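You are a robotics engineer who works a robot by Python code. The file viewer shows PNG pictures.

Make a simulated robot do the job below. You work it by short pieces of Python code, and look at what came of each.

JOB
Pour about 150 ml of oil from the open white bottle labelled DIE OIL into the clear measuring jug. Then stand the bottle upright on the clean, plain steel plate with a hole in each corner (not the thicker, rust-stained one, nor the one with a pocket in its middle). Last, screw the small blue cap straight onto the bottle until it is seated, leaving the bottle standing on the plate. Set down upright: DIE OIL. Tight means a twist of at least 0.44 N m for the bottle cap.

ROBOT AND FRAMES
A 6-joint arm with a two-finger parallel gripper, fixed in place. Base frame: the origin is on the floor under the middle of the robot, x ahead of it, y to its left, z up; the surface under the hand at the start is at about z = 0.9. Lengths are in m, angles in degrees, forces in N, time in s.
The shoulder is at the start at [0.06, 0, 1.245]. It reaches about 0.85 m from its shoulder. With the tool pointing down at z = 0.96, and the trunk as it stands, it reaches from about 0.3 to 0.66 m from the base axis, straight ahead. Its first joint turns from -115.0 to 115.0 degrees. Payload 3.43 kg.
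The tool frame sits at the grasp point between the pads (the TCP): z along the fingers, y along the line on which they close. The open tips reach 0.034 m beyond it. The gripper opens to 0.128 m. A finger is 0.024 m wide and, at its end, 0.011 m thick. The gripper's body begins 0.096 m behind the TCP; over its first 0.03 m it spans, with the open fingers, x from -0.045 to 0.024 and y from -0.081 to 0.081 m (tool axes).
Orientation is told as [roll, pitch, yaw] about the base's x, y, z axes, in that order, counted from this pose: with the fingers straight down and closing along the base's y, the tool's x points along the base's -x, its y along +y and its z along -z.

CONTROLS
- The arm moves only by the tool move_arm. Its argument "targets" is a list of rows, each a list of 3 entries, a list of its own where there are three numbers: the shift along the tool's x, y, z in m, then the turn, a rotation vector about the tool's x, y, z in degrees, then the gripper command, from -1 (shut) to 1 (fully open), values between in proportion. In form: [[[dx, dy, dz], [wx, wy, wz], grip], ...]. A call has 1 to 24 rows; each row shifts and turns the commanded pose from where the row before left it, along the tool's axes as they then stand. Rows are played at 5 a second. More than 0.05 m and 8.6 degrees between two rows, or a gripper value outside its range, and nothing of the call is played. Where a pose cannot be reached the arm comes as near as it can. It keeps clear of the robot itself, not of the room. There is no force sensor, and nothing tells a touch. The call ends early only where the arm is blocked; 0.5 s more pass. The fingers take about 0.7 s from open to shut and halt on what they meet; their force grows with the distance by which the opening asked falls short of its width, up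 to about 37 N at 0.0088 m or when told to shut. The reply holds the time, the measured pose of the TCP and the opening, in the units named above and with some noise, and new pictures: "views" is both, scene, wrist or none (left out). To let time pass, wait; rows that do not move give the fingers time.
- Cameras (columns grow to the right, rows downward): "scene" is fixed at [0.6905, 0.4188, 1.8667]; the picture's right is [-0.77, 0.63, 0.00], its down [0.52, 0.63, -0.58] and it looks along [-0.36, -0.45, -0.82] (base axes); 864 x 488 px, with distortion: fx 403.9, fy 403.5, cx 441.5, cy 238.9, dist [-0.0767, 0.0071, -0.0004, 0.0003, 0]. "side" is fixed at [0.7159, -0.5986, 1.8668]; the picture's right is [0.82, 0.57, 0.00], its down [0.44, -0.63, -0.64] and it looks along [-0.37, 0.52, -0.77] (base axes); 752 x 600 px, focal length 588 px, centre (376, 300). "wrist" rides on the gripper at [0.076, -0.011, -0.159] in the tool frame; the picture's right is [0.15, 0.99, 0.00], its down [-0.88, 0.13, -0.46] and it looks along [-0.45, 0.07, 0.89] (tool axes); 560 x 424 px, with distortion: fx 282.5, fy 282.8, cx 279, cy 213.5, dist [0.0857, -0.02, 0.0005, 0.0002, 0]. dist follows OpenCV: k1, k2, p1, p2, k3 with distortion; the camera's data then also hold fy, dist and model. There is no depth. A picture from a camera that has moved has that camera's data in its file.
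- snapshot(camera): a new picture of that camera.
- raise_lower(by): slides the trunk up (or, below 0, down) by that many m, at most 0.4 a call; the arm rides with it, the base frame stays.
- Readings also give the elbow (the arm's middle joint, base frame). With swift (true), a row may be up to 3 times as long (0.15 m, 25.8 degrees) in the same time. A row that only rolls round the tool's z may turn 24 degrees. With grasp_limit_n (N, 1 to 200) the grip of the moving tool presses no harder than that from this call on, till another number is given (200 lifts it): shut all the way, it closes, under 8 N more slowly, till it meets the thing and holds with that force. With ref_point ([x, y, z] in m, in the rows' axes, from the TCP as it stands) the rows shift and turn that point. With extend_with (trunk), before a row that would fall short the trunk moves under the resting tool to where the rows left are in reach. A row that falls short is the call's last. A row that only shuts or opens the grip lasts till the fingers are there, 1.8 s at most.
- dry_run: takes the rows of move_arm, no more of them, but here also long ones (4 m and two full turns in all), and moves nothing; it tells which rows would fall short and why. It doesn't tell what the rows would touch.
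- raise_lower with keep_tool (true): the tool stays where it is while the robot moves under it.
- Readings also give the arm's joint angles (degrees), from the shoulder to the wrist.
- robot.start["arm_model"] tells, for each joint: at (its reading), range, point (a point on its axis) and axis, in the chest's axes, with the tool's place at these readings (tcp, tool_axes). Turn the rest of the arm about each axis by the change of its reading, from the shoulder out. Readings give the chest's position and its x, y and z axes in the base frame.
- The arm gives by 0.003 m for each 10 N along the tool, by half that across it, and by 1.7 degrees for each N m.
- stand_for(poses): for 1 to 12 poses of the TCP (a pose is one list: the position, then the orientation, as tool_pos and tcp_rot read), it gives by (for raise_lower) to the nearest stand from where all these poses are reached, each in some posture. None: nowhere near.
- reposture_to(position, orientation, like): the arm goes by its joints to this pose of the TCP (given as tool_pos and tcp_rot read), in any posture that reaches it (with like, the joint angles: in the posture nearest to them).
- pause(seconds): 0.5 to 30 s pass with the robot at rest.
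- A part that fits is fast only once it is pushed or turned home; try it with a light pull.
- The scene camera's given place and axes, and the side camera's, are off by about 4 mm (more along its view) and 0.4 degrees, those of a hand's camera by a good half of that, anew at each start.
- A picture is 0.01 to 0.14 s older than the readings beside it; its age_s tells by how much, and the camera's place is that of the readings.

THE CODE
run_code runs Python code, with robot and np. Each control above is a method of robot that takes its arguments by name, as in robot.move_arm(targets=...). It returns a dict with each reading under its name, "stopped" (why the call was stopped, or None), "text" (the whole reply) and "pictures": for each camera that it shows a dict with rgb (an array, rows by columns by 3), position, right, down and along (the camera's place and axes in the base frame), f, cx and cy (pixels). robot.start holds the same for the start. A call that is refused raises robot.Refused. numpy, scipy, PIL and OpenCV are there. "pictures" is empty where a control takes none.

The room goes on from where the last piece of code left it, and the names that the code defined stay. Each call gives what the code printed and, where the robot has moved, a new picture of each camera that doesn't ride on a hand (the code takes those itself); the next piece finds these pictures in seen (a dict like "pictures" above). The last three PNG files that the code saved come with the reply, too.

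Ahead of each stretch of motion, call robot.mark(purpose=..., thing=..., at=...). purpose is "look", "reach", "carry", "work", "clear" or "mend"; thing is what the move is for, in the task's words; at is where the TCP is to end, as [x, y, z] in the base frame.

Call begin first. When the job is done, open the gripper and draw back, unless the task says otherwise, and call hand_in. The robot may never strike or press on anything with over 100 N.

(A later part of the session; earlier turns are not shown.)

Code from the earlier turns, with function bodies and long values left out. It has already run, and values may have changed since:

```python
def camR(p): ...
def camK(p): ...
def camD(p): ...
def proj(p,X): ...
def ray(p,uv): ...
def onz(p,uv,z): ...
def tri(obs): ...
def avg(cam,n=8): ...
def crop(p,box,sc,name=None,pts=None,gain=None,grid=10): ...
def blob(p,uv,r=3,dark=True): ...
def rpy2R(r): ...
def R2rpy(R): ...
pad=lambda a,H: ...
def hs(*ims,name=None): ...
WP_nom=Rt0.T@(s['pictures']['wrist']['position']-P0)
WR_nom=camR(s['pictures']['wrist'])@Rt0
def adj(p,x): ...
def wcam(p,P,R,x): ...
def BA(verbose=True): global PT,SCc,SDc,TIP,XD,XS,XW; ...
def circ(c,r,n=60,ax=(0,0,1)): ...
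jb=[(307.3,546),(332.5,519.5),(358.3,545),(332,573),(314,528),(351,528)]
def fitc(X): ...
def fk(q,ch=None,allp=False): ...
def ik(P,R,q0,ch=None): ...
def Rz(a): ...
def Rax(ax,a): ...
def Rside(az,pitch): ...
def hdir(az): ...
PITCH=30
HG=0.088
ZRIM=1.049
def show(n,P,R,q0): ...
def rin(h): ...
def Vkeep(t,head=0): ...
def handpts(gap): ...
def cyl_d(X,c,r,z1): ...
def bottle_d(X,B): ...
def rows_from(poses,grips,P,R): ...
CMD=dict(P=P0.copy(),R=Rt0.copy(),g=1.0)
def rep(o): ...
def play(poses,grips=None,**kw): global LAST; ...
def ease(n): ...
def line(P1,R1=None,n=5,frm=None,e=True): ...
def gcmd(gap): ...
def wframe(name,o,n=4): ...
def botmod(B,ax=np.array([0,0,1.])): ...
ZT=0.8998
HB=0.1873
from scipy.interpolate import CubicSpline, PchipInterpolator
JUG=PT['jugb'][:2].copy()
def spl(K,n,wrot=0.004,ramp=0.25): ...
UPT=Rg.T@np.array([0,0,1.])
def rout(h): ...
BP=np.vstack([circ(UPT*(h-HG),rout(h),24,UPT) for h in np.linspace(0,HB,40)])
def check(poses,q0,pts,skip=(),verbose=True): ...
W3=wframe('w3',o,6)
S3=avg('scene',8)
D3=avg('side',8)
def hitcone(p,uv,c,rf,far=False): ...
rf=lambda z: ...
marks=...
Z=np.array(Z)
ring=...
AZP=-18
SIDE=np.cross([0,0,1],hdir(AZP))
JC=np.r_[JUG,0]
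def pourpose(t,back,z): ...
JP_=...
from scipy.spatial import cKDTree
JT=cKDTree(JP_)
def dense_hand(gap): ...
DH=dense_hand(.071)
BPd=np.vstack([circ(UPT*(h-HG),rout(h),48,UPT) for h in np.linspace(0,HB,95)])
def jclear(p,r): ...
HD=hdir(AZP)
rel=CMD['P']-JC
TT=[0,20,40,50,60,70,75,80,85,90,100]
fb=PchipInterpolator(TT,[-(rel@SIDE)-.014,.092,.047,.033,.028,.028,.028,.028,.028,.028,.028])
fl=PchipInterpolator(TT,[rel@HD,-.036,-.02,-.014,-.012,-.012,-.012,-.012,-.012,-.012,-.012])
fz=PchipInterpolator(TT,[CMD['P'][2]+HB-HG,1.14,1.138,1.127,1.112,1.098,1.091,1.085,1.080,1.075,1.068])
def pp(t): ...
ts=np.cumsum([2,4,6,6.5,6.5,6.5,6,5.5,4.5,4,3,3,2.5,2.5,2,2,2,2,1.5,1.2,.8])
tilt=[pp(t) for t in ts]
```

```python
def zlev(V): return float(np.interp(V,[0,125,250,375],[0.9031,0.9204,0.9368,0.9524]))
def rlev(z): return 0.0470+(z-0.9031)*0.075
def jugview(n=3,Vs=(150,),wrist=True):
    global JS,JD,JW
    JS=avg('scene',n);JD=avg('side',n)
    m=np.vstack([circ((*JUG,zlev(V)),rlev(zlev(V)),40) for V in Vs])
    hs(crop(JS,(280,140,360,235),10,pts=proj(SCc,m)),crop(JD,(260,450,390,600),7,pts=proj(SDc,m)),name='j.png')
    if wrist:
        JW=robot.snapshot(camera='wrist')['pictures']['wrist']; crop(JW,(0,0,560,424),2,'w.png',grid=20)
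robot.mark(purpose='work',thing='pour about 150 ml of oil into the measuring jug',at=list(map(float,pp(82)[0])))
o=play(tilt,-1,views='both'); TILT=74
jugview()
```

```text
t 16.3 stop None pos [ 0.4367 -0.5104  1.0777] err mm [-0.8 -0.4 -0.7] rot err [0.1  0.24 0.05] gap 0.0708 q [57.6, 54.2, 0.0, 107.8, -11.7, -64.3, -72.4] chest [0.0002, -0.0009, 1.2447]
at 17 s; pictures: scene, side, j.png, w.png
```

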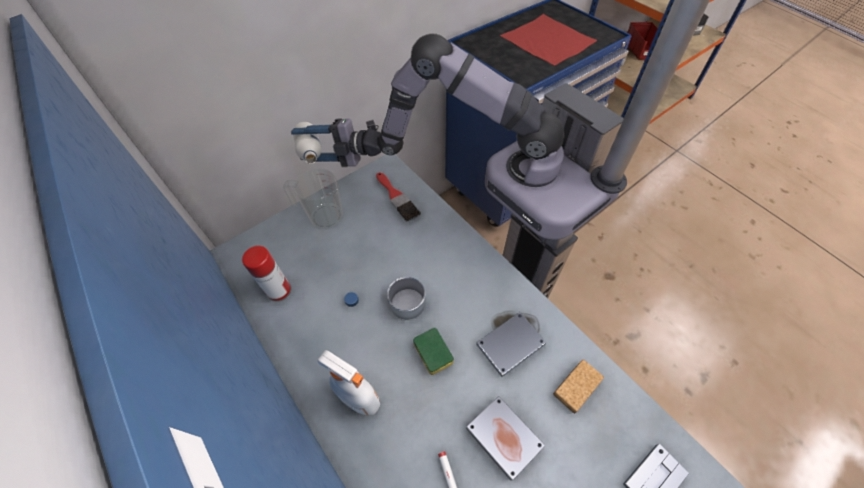

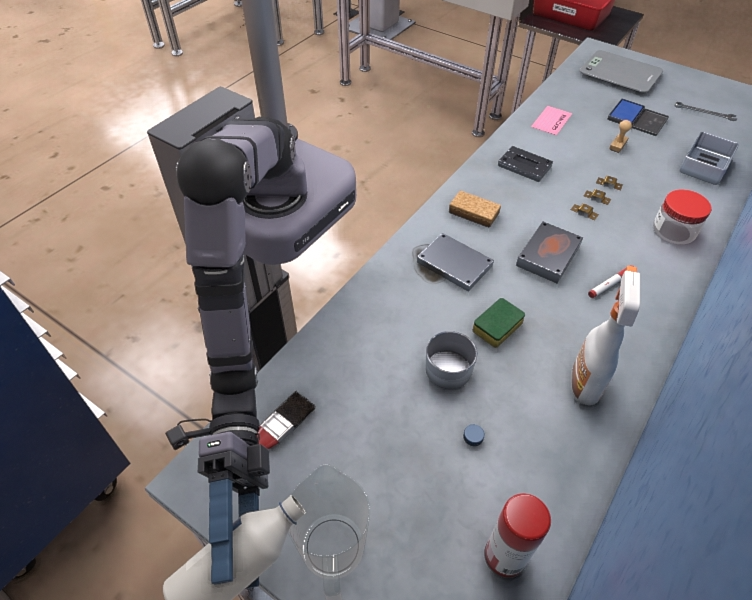

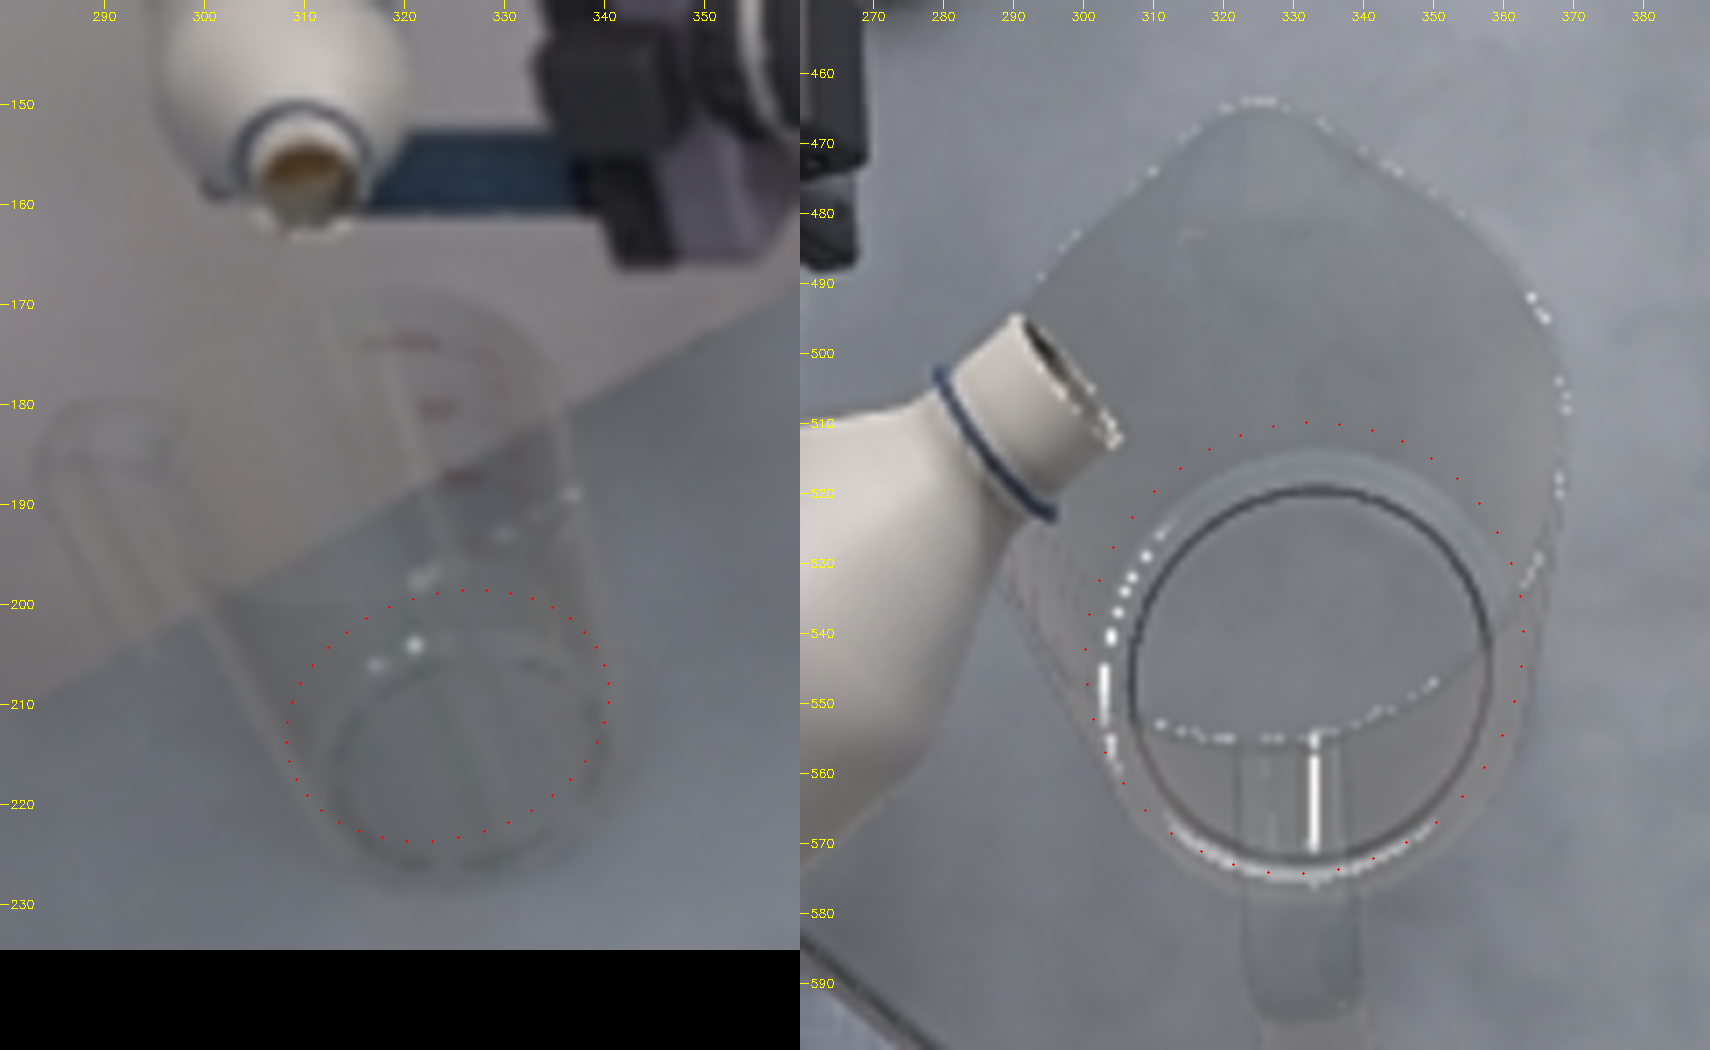

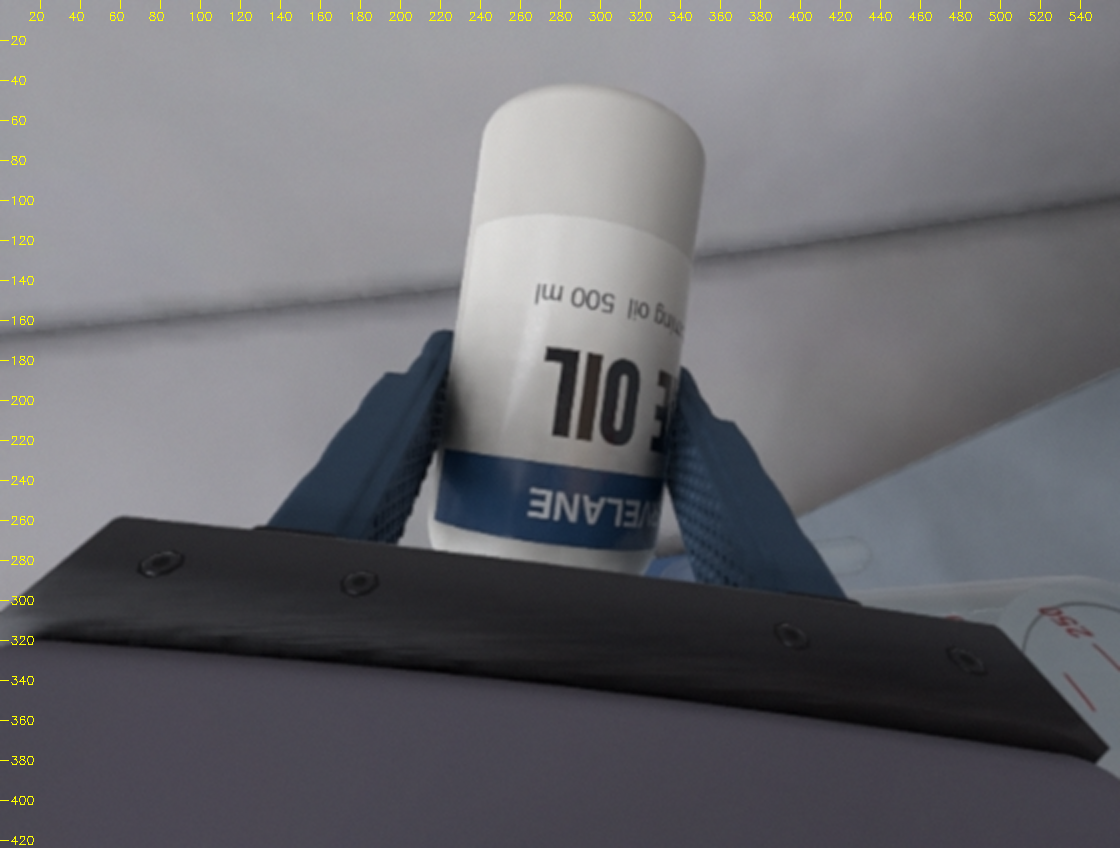

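```python
def tiltto(t1,n,**kw):
    global TILT
    o=play([pp(TILT+(t1-TILT)*f) for f in ease(n)],-1,**kw); TILT=t1; return o
o=tiltto(80,5)
jugview(wrist=False)
```

```text
t 18.3 stop None pos [ 0.4381 -0.5104  1.0805] err mm [ 0.9  0.5 -1. ] rot err [ 0.29 -0.08  0.11] gap 0.0708 q [57.5, 55.9, 0.0, 107.2, -10.6, -68.3, -77.9] chest [0.0001, -0.0007, 1.2447]
at 19 s; pictures: scene, side, j.png
```

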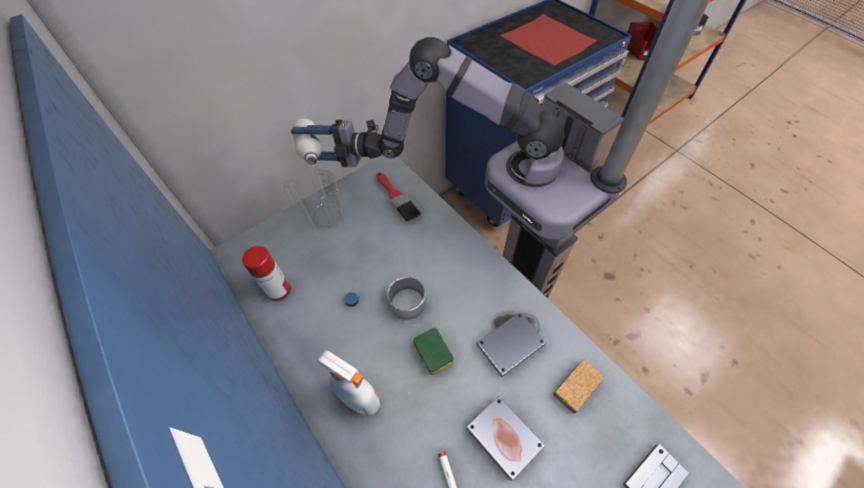

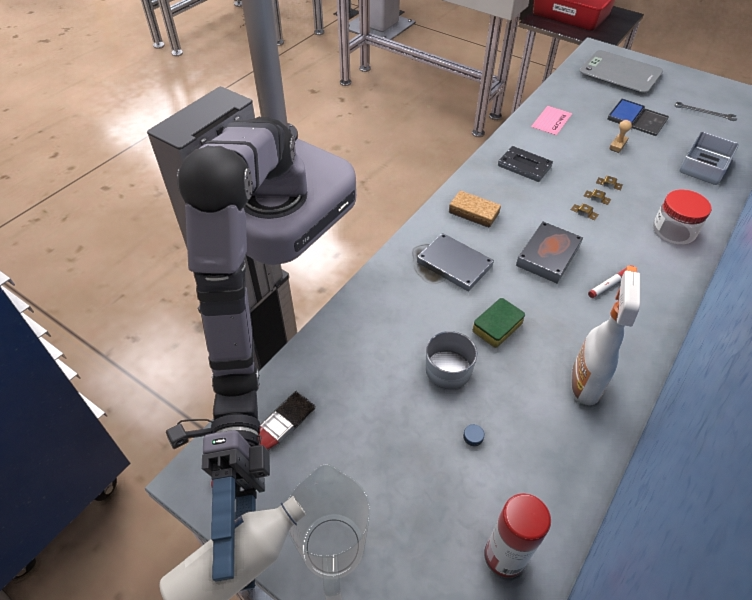

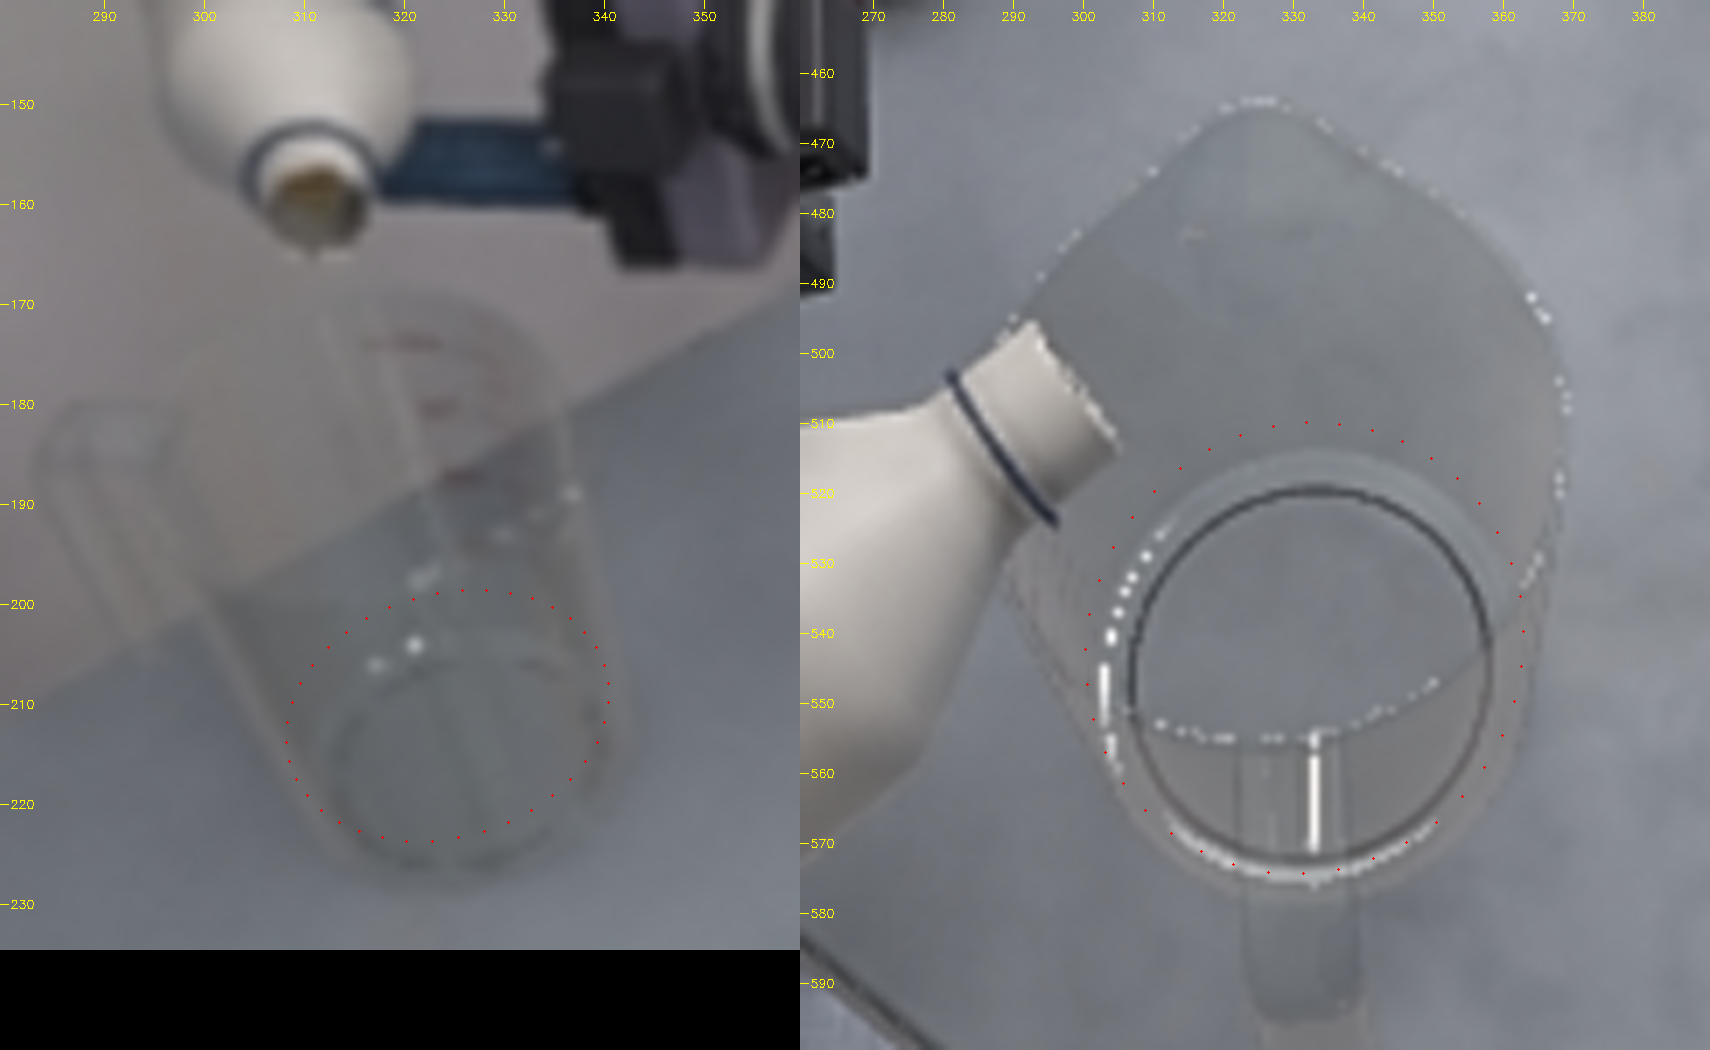

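```python
E_S,E_D=JS,JD
o=tiltto(85,5)
jugview(wrist=False)
```

```text
t 20.6 stop None pos [ 0.4374 -0.5116  1.0836] err mm [ 0.1 -0.8 -1.7] rot err [0.19 0.08 0.01] gap 0.0708 q [57.3, 56.9, 0.0, 106.8, -9.9, -71.2, -82.8] chest [0.0002, -0.0009, 1.2447]
at 24 s; pictures: scene, side, j.png
```

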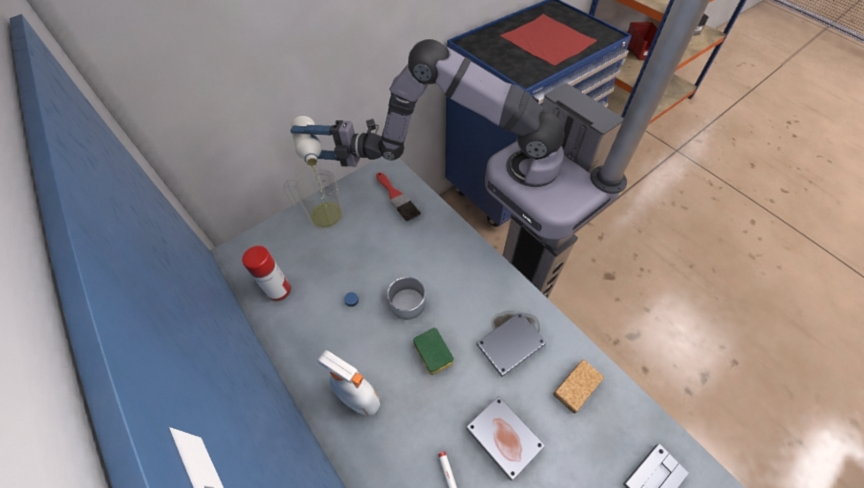

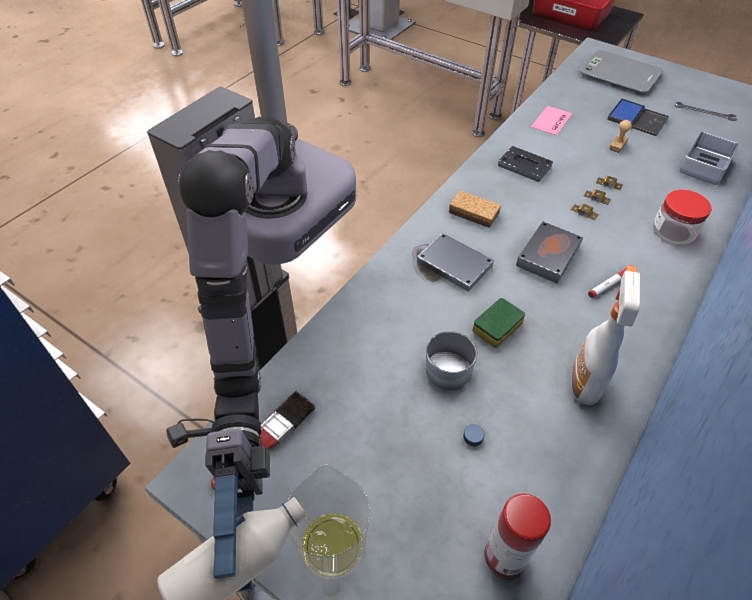

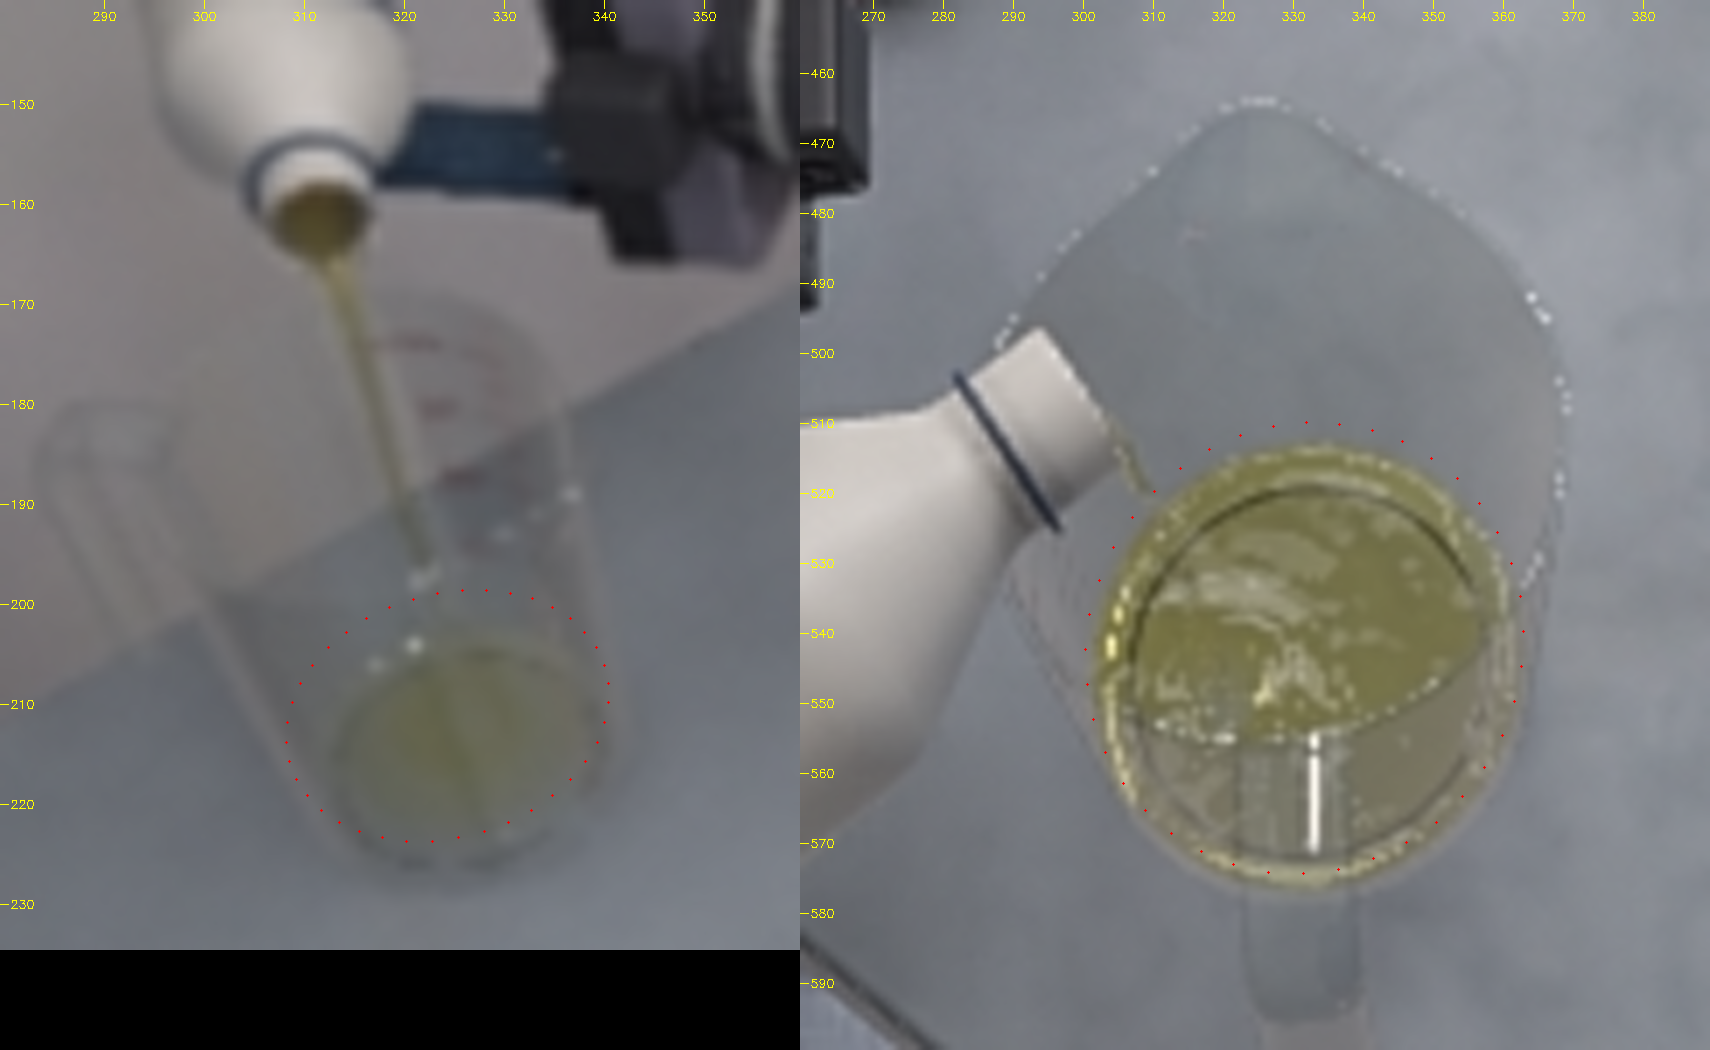

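```python
from scipy.ndimage import map_coordinates
def yel(p):
    a=np.asarray(p['rgb'],float); return ((a[...,0]+a[...,1])/2-a[...,2])/a.mean(2).clip(1)*128
YE={'side':yel(E_D),'scene':yel(E_S)}
def level(p,cam,ret=False):
    c=SDc if cam=='side' else SCc; Y=yel(p)-YE[cam]
    a0=np.degrees(np.arctan2(*(JUG-c['position'][:2])[::-1])); az=np.radians(a0+np.linspace(-45,35,33) if cam=='side' else a0+np.linspace(-45,15,25))
    zs=np.arange(0.885,0.96,0.00025); prof=[]
    for z in zs:
        uv=proj(c,np.c_[JUG[0]+rlev(z)*np.cos(az),JUG[1]+rlev(z)*np.sin(az),np.full(len(az),z)])
        prof.append(map_coordinates(Y,[uv[:,1],uv[:,0]],order=1).mean())
    prof=np.array(prof); bg=np.median(prof[-40:]); g_=np.gradient(np.convolve(prof,np.ones(9)/9,'same'));g_[:8]=0;g_[-8:]=0; i=g_.argmin()
    hi=prof[max(0,i-36):max(1,i-20)].mean(); k=np.where(prof>(hi+bg)/2)[0][-1]; z=zs[k]
    V=float(np.interp(z,[0.8931,0.9031,0.9204,0.9368,0.9524],[-70,0,125,250,375]))
    return (z,V,zs,prof) if ret else (round(z,4),round(V),round(hi,1))
print('earlier',level(JD,'side'),level(JS,'scene'))
print('seen',level(seen['side'],'side'),level(seen['scene'],'scene'))
a=robot.snapshot(camera='side'); print(a['text'],level(a['pictures']['side'],'side'))
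JD=a['pictures']['side'];JS=seen['scene']
m=np.vstack([circ((*JUG,zlev(V)),rlev(zlev(V)),40) for V in (0,150)])
hs(crop(JS,(280,140,360,235),10,pts=proj(SCc,m)),crop(JD,(260,450,390,600),7,pts=proj(SDc,m)),name='j.png')
```

```text
earlier (np.float64(0.9127), 70, np.float64(47.7)) (np.float64(0.902), -8, np.float64(26.2))
seen (np.float64(0.9127), 70, np.float64(61.9)) (np.float64(0.91), 50, np.float64(38.2))
taken (np.float64(0.9142), 81, np.float64(65.1))
at 27 s; pictures: j.png
```

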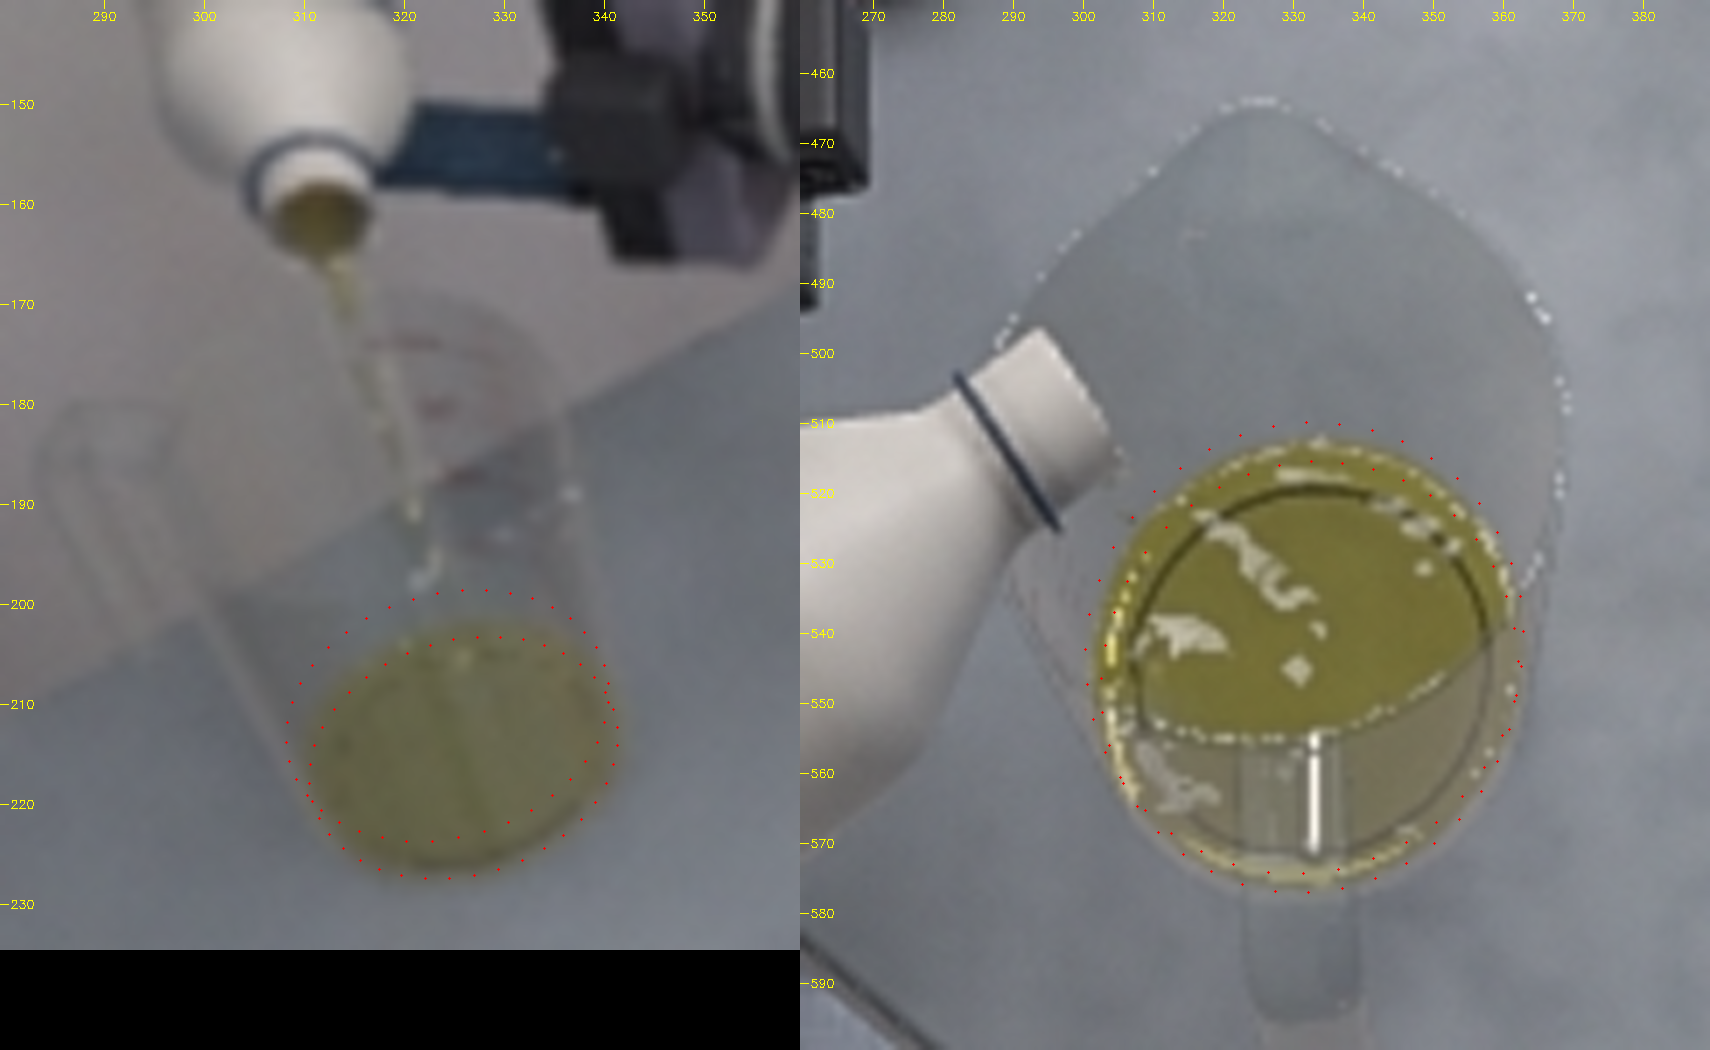

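```python
def wnow(n=1):
    p=avg('wrist',n); Rm=camR(p).T@WR_nom; Pm=p['position']-Rm@WP_nom
    return wcam(p,Pm,Rm,XW)
JW=wnow(2)
m=np.vstack([circ((*JUG,zlev(V)),rlev(zlev(V)),90) for V in (0,150)])
mk=np.array([[*(JUG+rf(zlev(V))*hdir(-155)[:2]),zlev(V)] for V in (0,125,150,250)])
print(proj(JW,mk))
for t in(88,90,92):
    print(t,proj(wcam(JW,*pp(t),XW),mk).round(0).tolist())
crop(JW,(420,250,560,424),6,'w.png',pts=proj(JW,m))
JD=avg('side',2);JS=avg('scene',2)
print(level(JD,'side'),level(JS,'scene'))
hs(crop(JS,(295,185,355,240),14,pts=proj(SCc,m)),crop(JD,(290,500,375,585),10,pts=proj(SDc,m)),name='j.png')
```

```text
[[614.195  403.623 ]
 [584.7938 402.0427]
 [579.1328 401.7202]
 [556.2474 400.37  ]]
88 [[603.0, 416.0], [574.0, 413.0], [568.0, 412.0], [545.0, 409.0]]
90 [[600.0, 428.0], [570.0, 423.0], [565.0, 422.0], [542.0, 418.0]]
92 [[596.0, 439.0], [567.0, 433.0], [561.0, 432.0], [539.0, 428.0]]
(np.float64(0.9135), 75, np.float64(90.8)) (np.float64(0.913), 72, np.float64(45.0))
at 34 s; pictures: w.png, j.png
```

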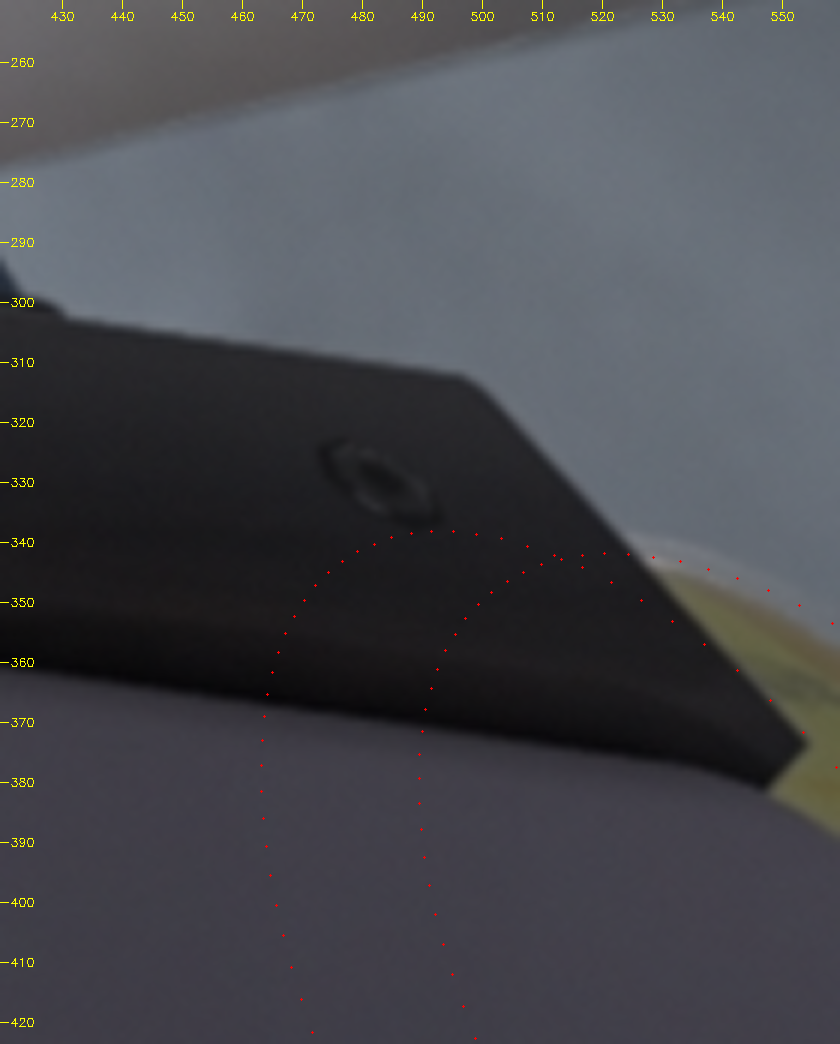

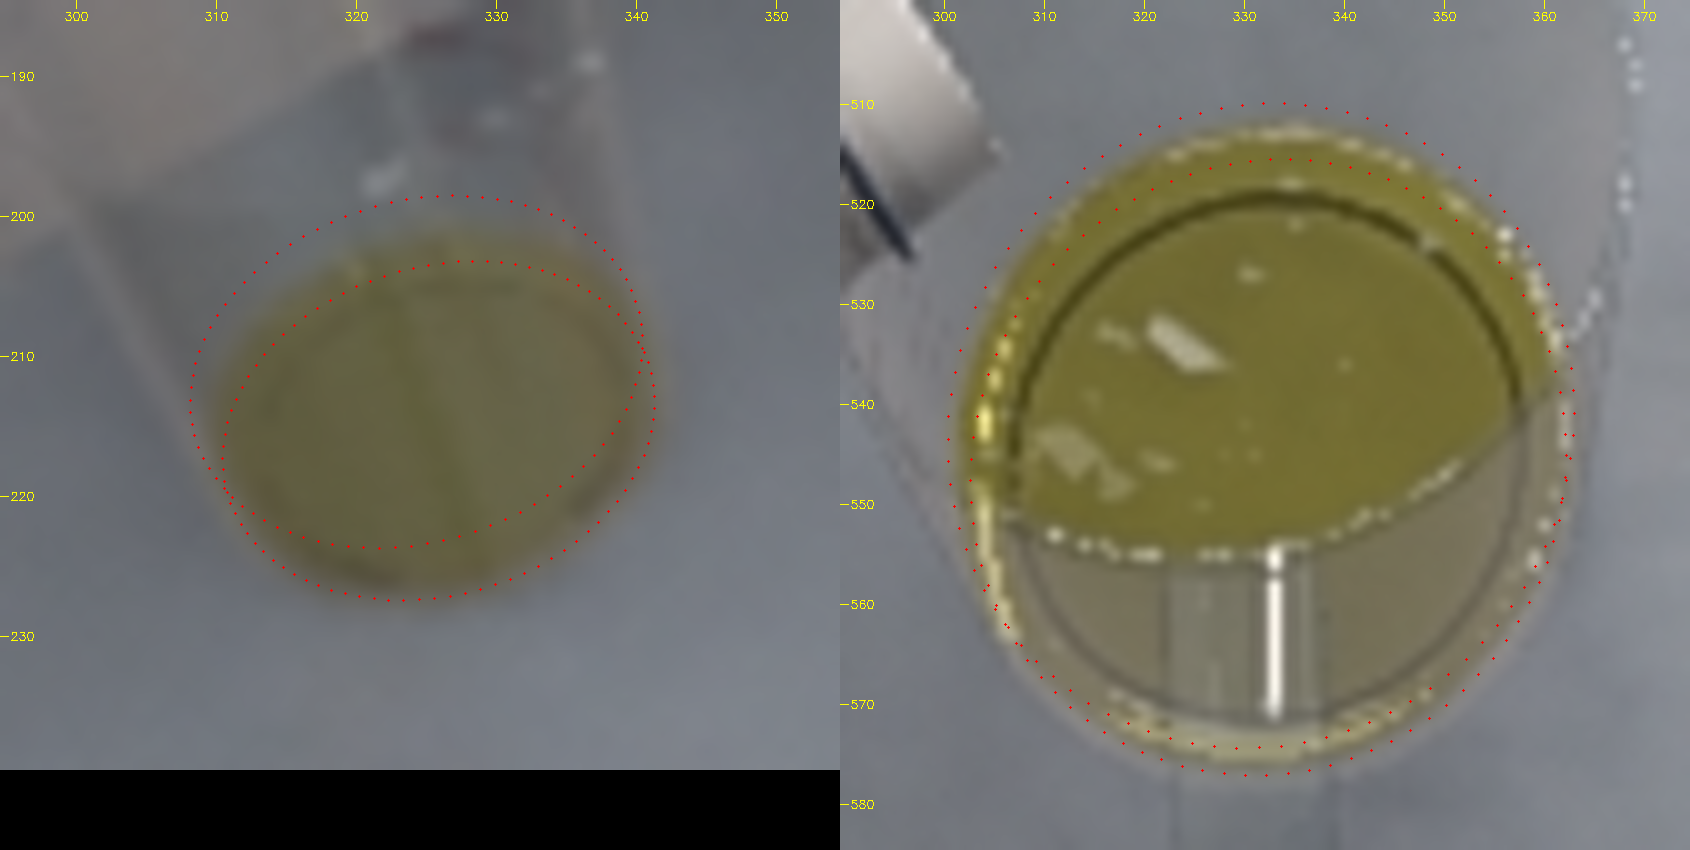

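```python
L85=(JS,JD)
o=tiltto(89.2,4,views='both')
print({c:level(o['pictures'][c],c) for c in o['pictures'] if c!='wrist'})
for i in range(4):
    JD=robot.snapshot(camera='side')['pictures']['side']; JS=robot.snapshot(camera='scene')['pictures']['scene']
    ld,ls=level(JD,'side'),level(JS,'scene'); print(ld,ls)
    if ls[1]>160 and ld[1]>160:
        tiltto(78,3); break
hs(crop(JS,(295,150,355,240),10,pts=proj(SCc,m)),crop(JD,(280,490,375,585),10,pts=proj(SDc,m)),name='j.png')
```

```text
t 37.9 stop None pos [ 0.4369 -0.5101  1.0869] err mm [-0.6  0.1 -1.4] rot err [-0.13  0.14  0.1 ] gap 0.0709 q [57.1, 58.0, 0.0, 106.4, -9.5, -74.3, -86.8] chest [0.0001, -0.0008, 1.2447]
{'scene': (np.float64(0.913), 72, np.float64(44.5))}
(np.float64(0.9155), 90, np.float64(98.7)) (np.float64(0.9165), 97, np.float64(47.1))
(np.float64(0.9177), 106, np.float64(101.5)) (np.float64(0.9187), 113, np.float64(50.1))
(np.float64(0.919), 115, np.float64(99.7)) (np.float64(0.9197), 120, np.float64(48.2))
(np.float64(0.9205), 126, np.float64(98.2)) (np.float64(0.9202), 124, np.float64(47.5))
at 44 s; pictures: scene, side, j.png
```

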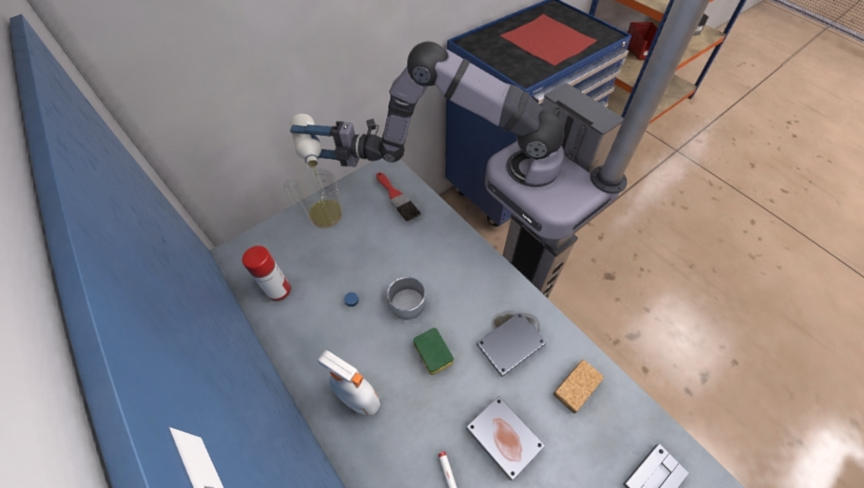

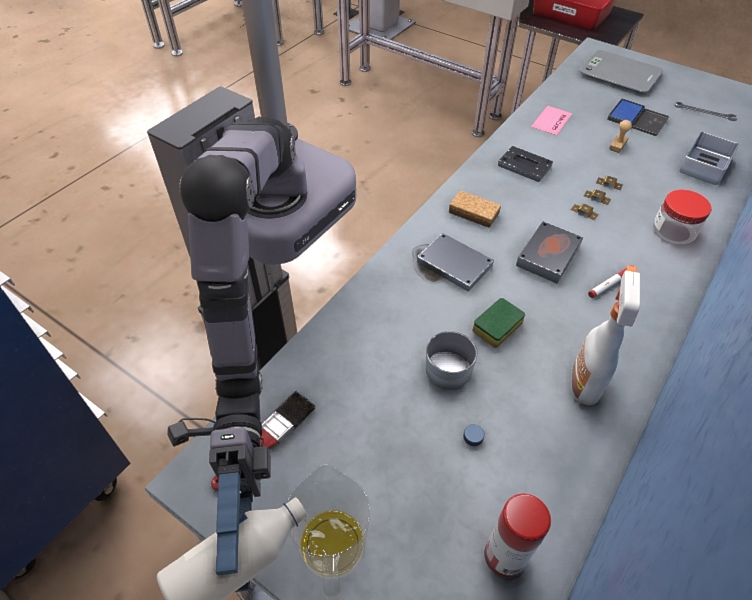

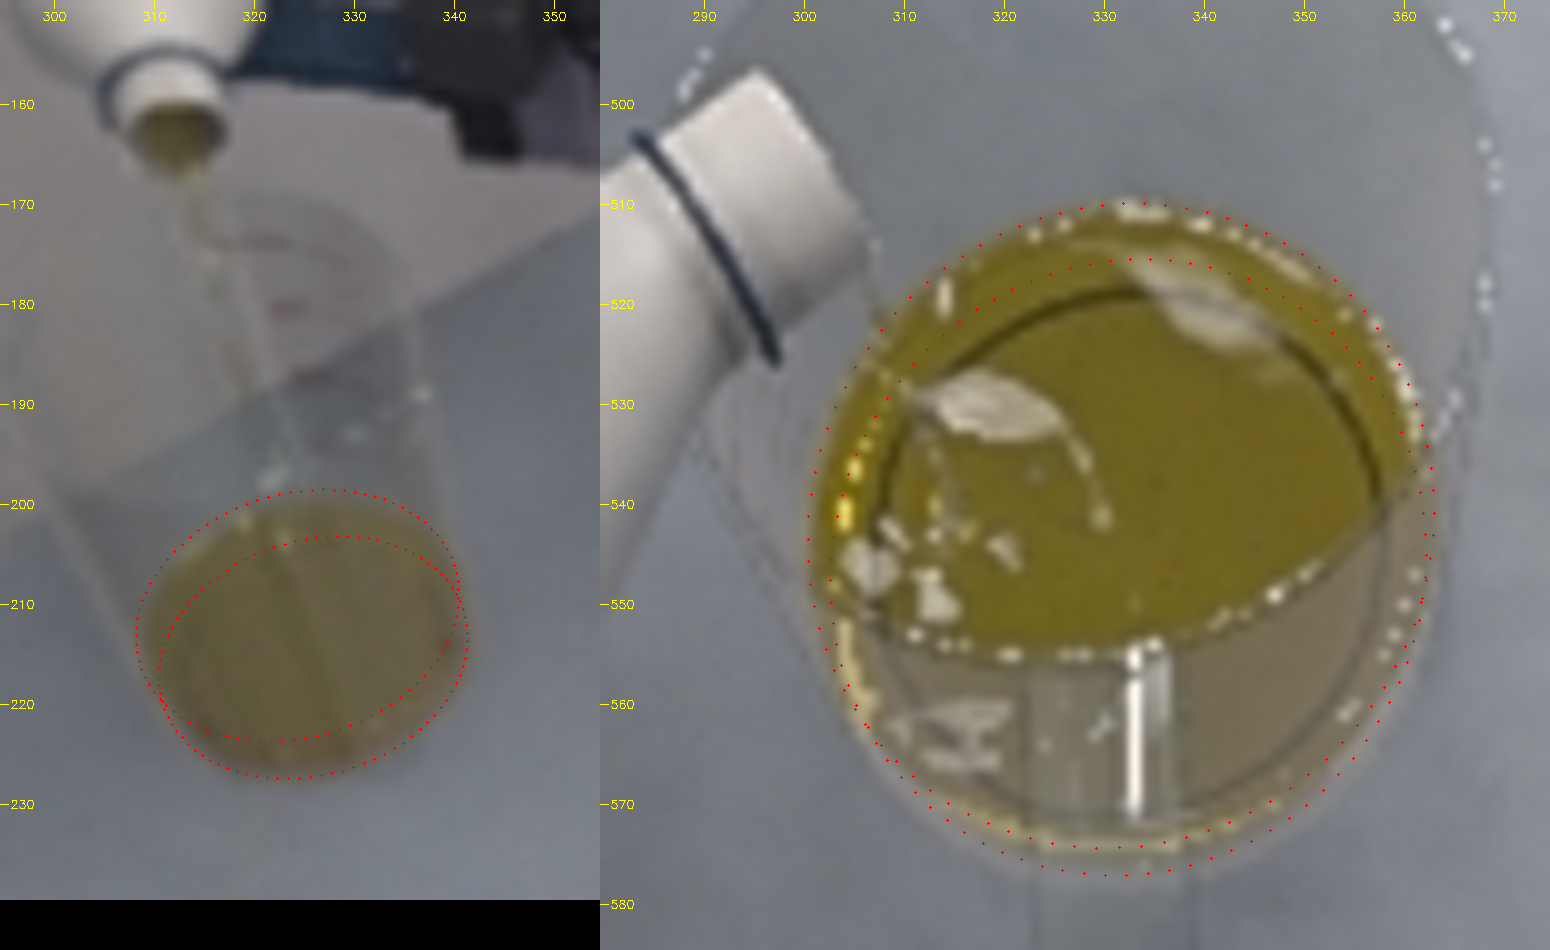

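```python
print('seen',level(seen['side'],'side'),level(seen['scene'],'scene'))
JD=avg('side',2);JS=avg('scene',2)
print(level(JD,'side'),level(JS,'scene'))
hs(crop(JS,(295,150,355,240),10,pts=proj(SCc,m)),crop(JD,(280,490,375,585),10,pts=proj(SDc,m)),name='j.png')
for p,c in((L85[1],'side'),(JD,'side'),(L85[0],'scene'),(JS,'scene')):
    z,V,zs,prof=level(p,c,True); print(c,z,[(round(float(a),4),round(float(b))) for a,b in list(zip(zs,prof))[::8] if abs(a-z)<.013])
```

```text
seen (np.float64(0.9207), 128, np.float64(112.7)) (np.float64(0.9202), 124, np.float64(46.7))
(np.float64(0.9217), 135, np.float64(111.1)) (np.float64(0.9222), 139, np.float64(49.7))
side 0.9134999999999969 [(0.901, 92), (0.903, 92), (0.905, 89), (0.907, 83), (0.909, 74), (0.911, 61), (0.913, 49), (0.915, 38), (0.917, 26), (0.919, 16), (0.921, 9), (0.923, 4), (0.925, 2)]
side 0.921749999999996 [(0.909, 109), (0.911, 111), (0.913, 112), (0.915, 106), (0.917, 93), (0.919, 78), (0.921, 62), (0.923, 48), (0.925, 35), (0.927, 23), (0.929, 13), (0.931, 7), (0.933, 3)]
scene 0.9129999999999969 [(0.901, 48), (0.903, 47), (0.905, 45), (0.907, 42), (0.909, 37), (0.911, 30), (0.913, 23), (0.915, 17), (0.917, 11), (0.919, 7), (0.921, 4), (0.923, 2), (0.925, 1)]
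scene 0.9222499999999959 [(0.911, 52), (0.913, 51), (0.915, 48), (0.917, 44), (0.919, 38), (0.921, 30), (0.923, 23), (0.925, 16), (0.927, 10), (0.929, 6), (0.931, 4), (0.933, 2), (0.935, 1)]
at 49 s; pictures: j.png
```

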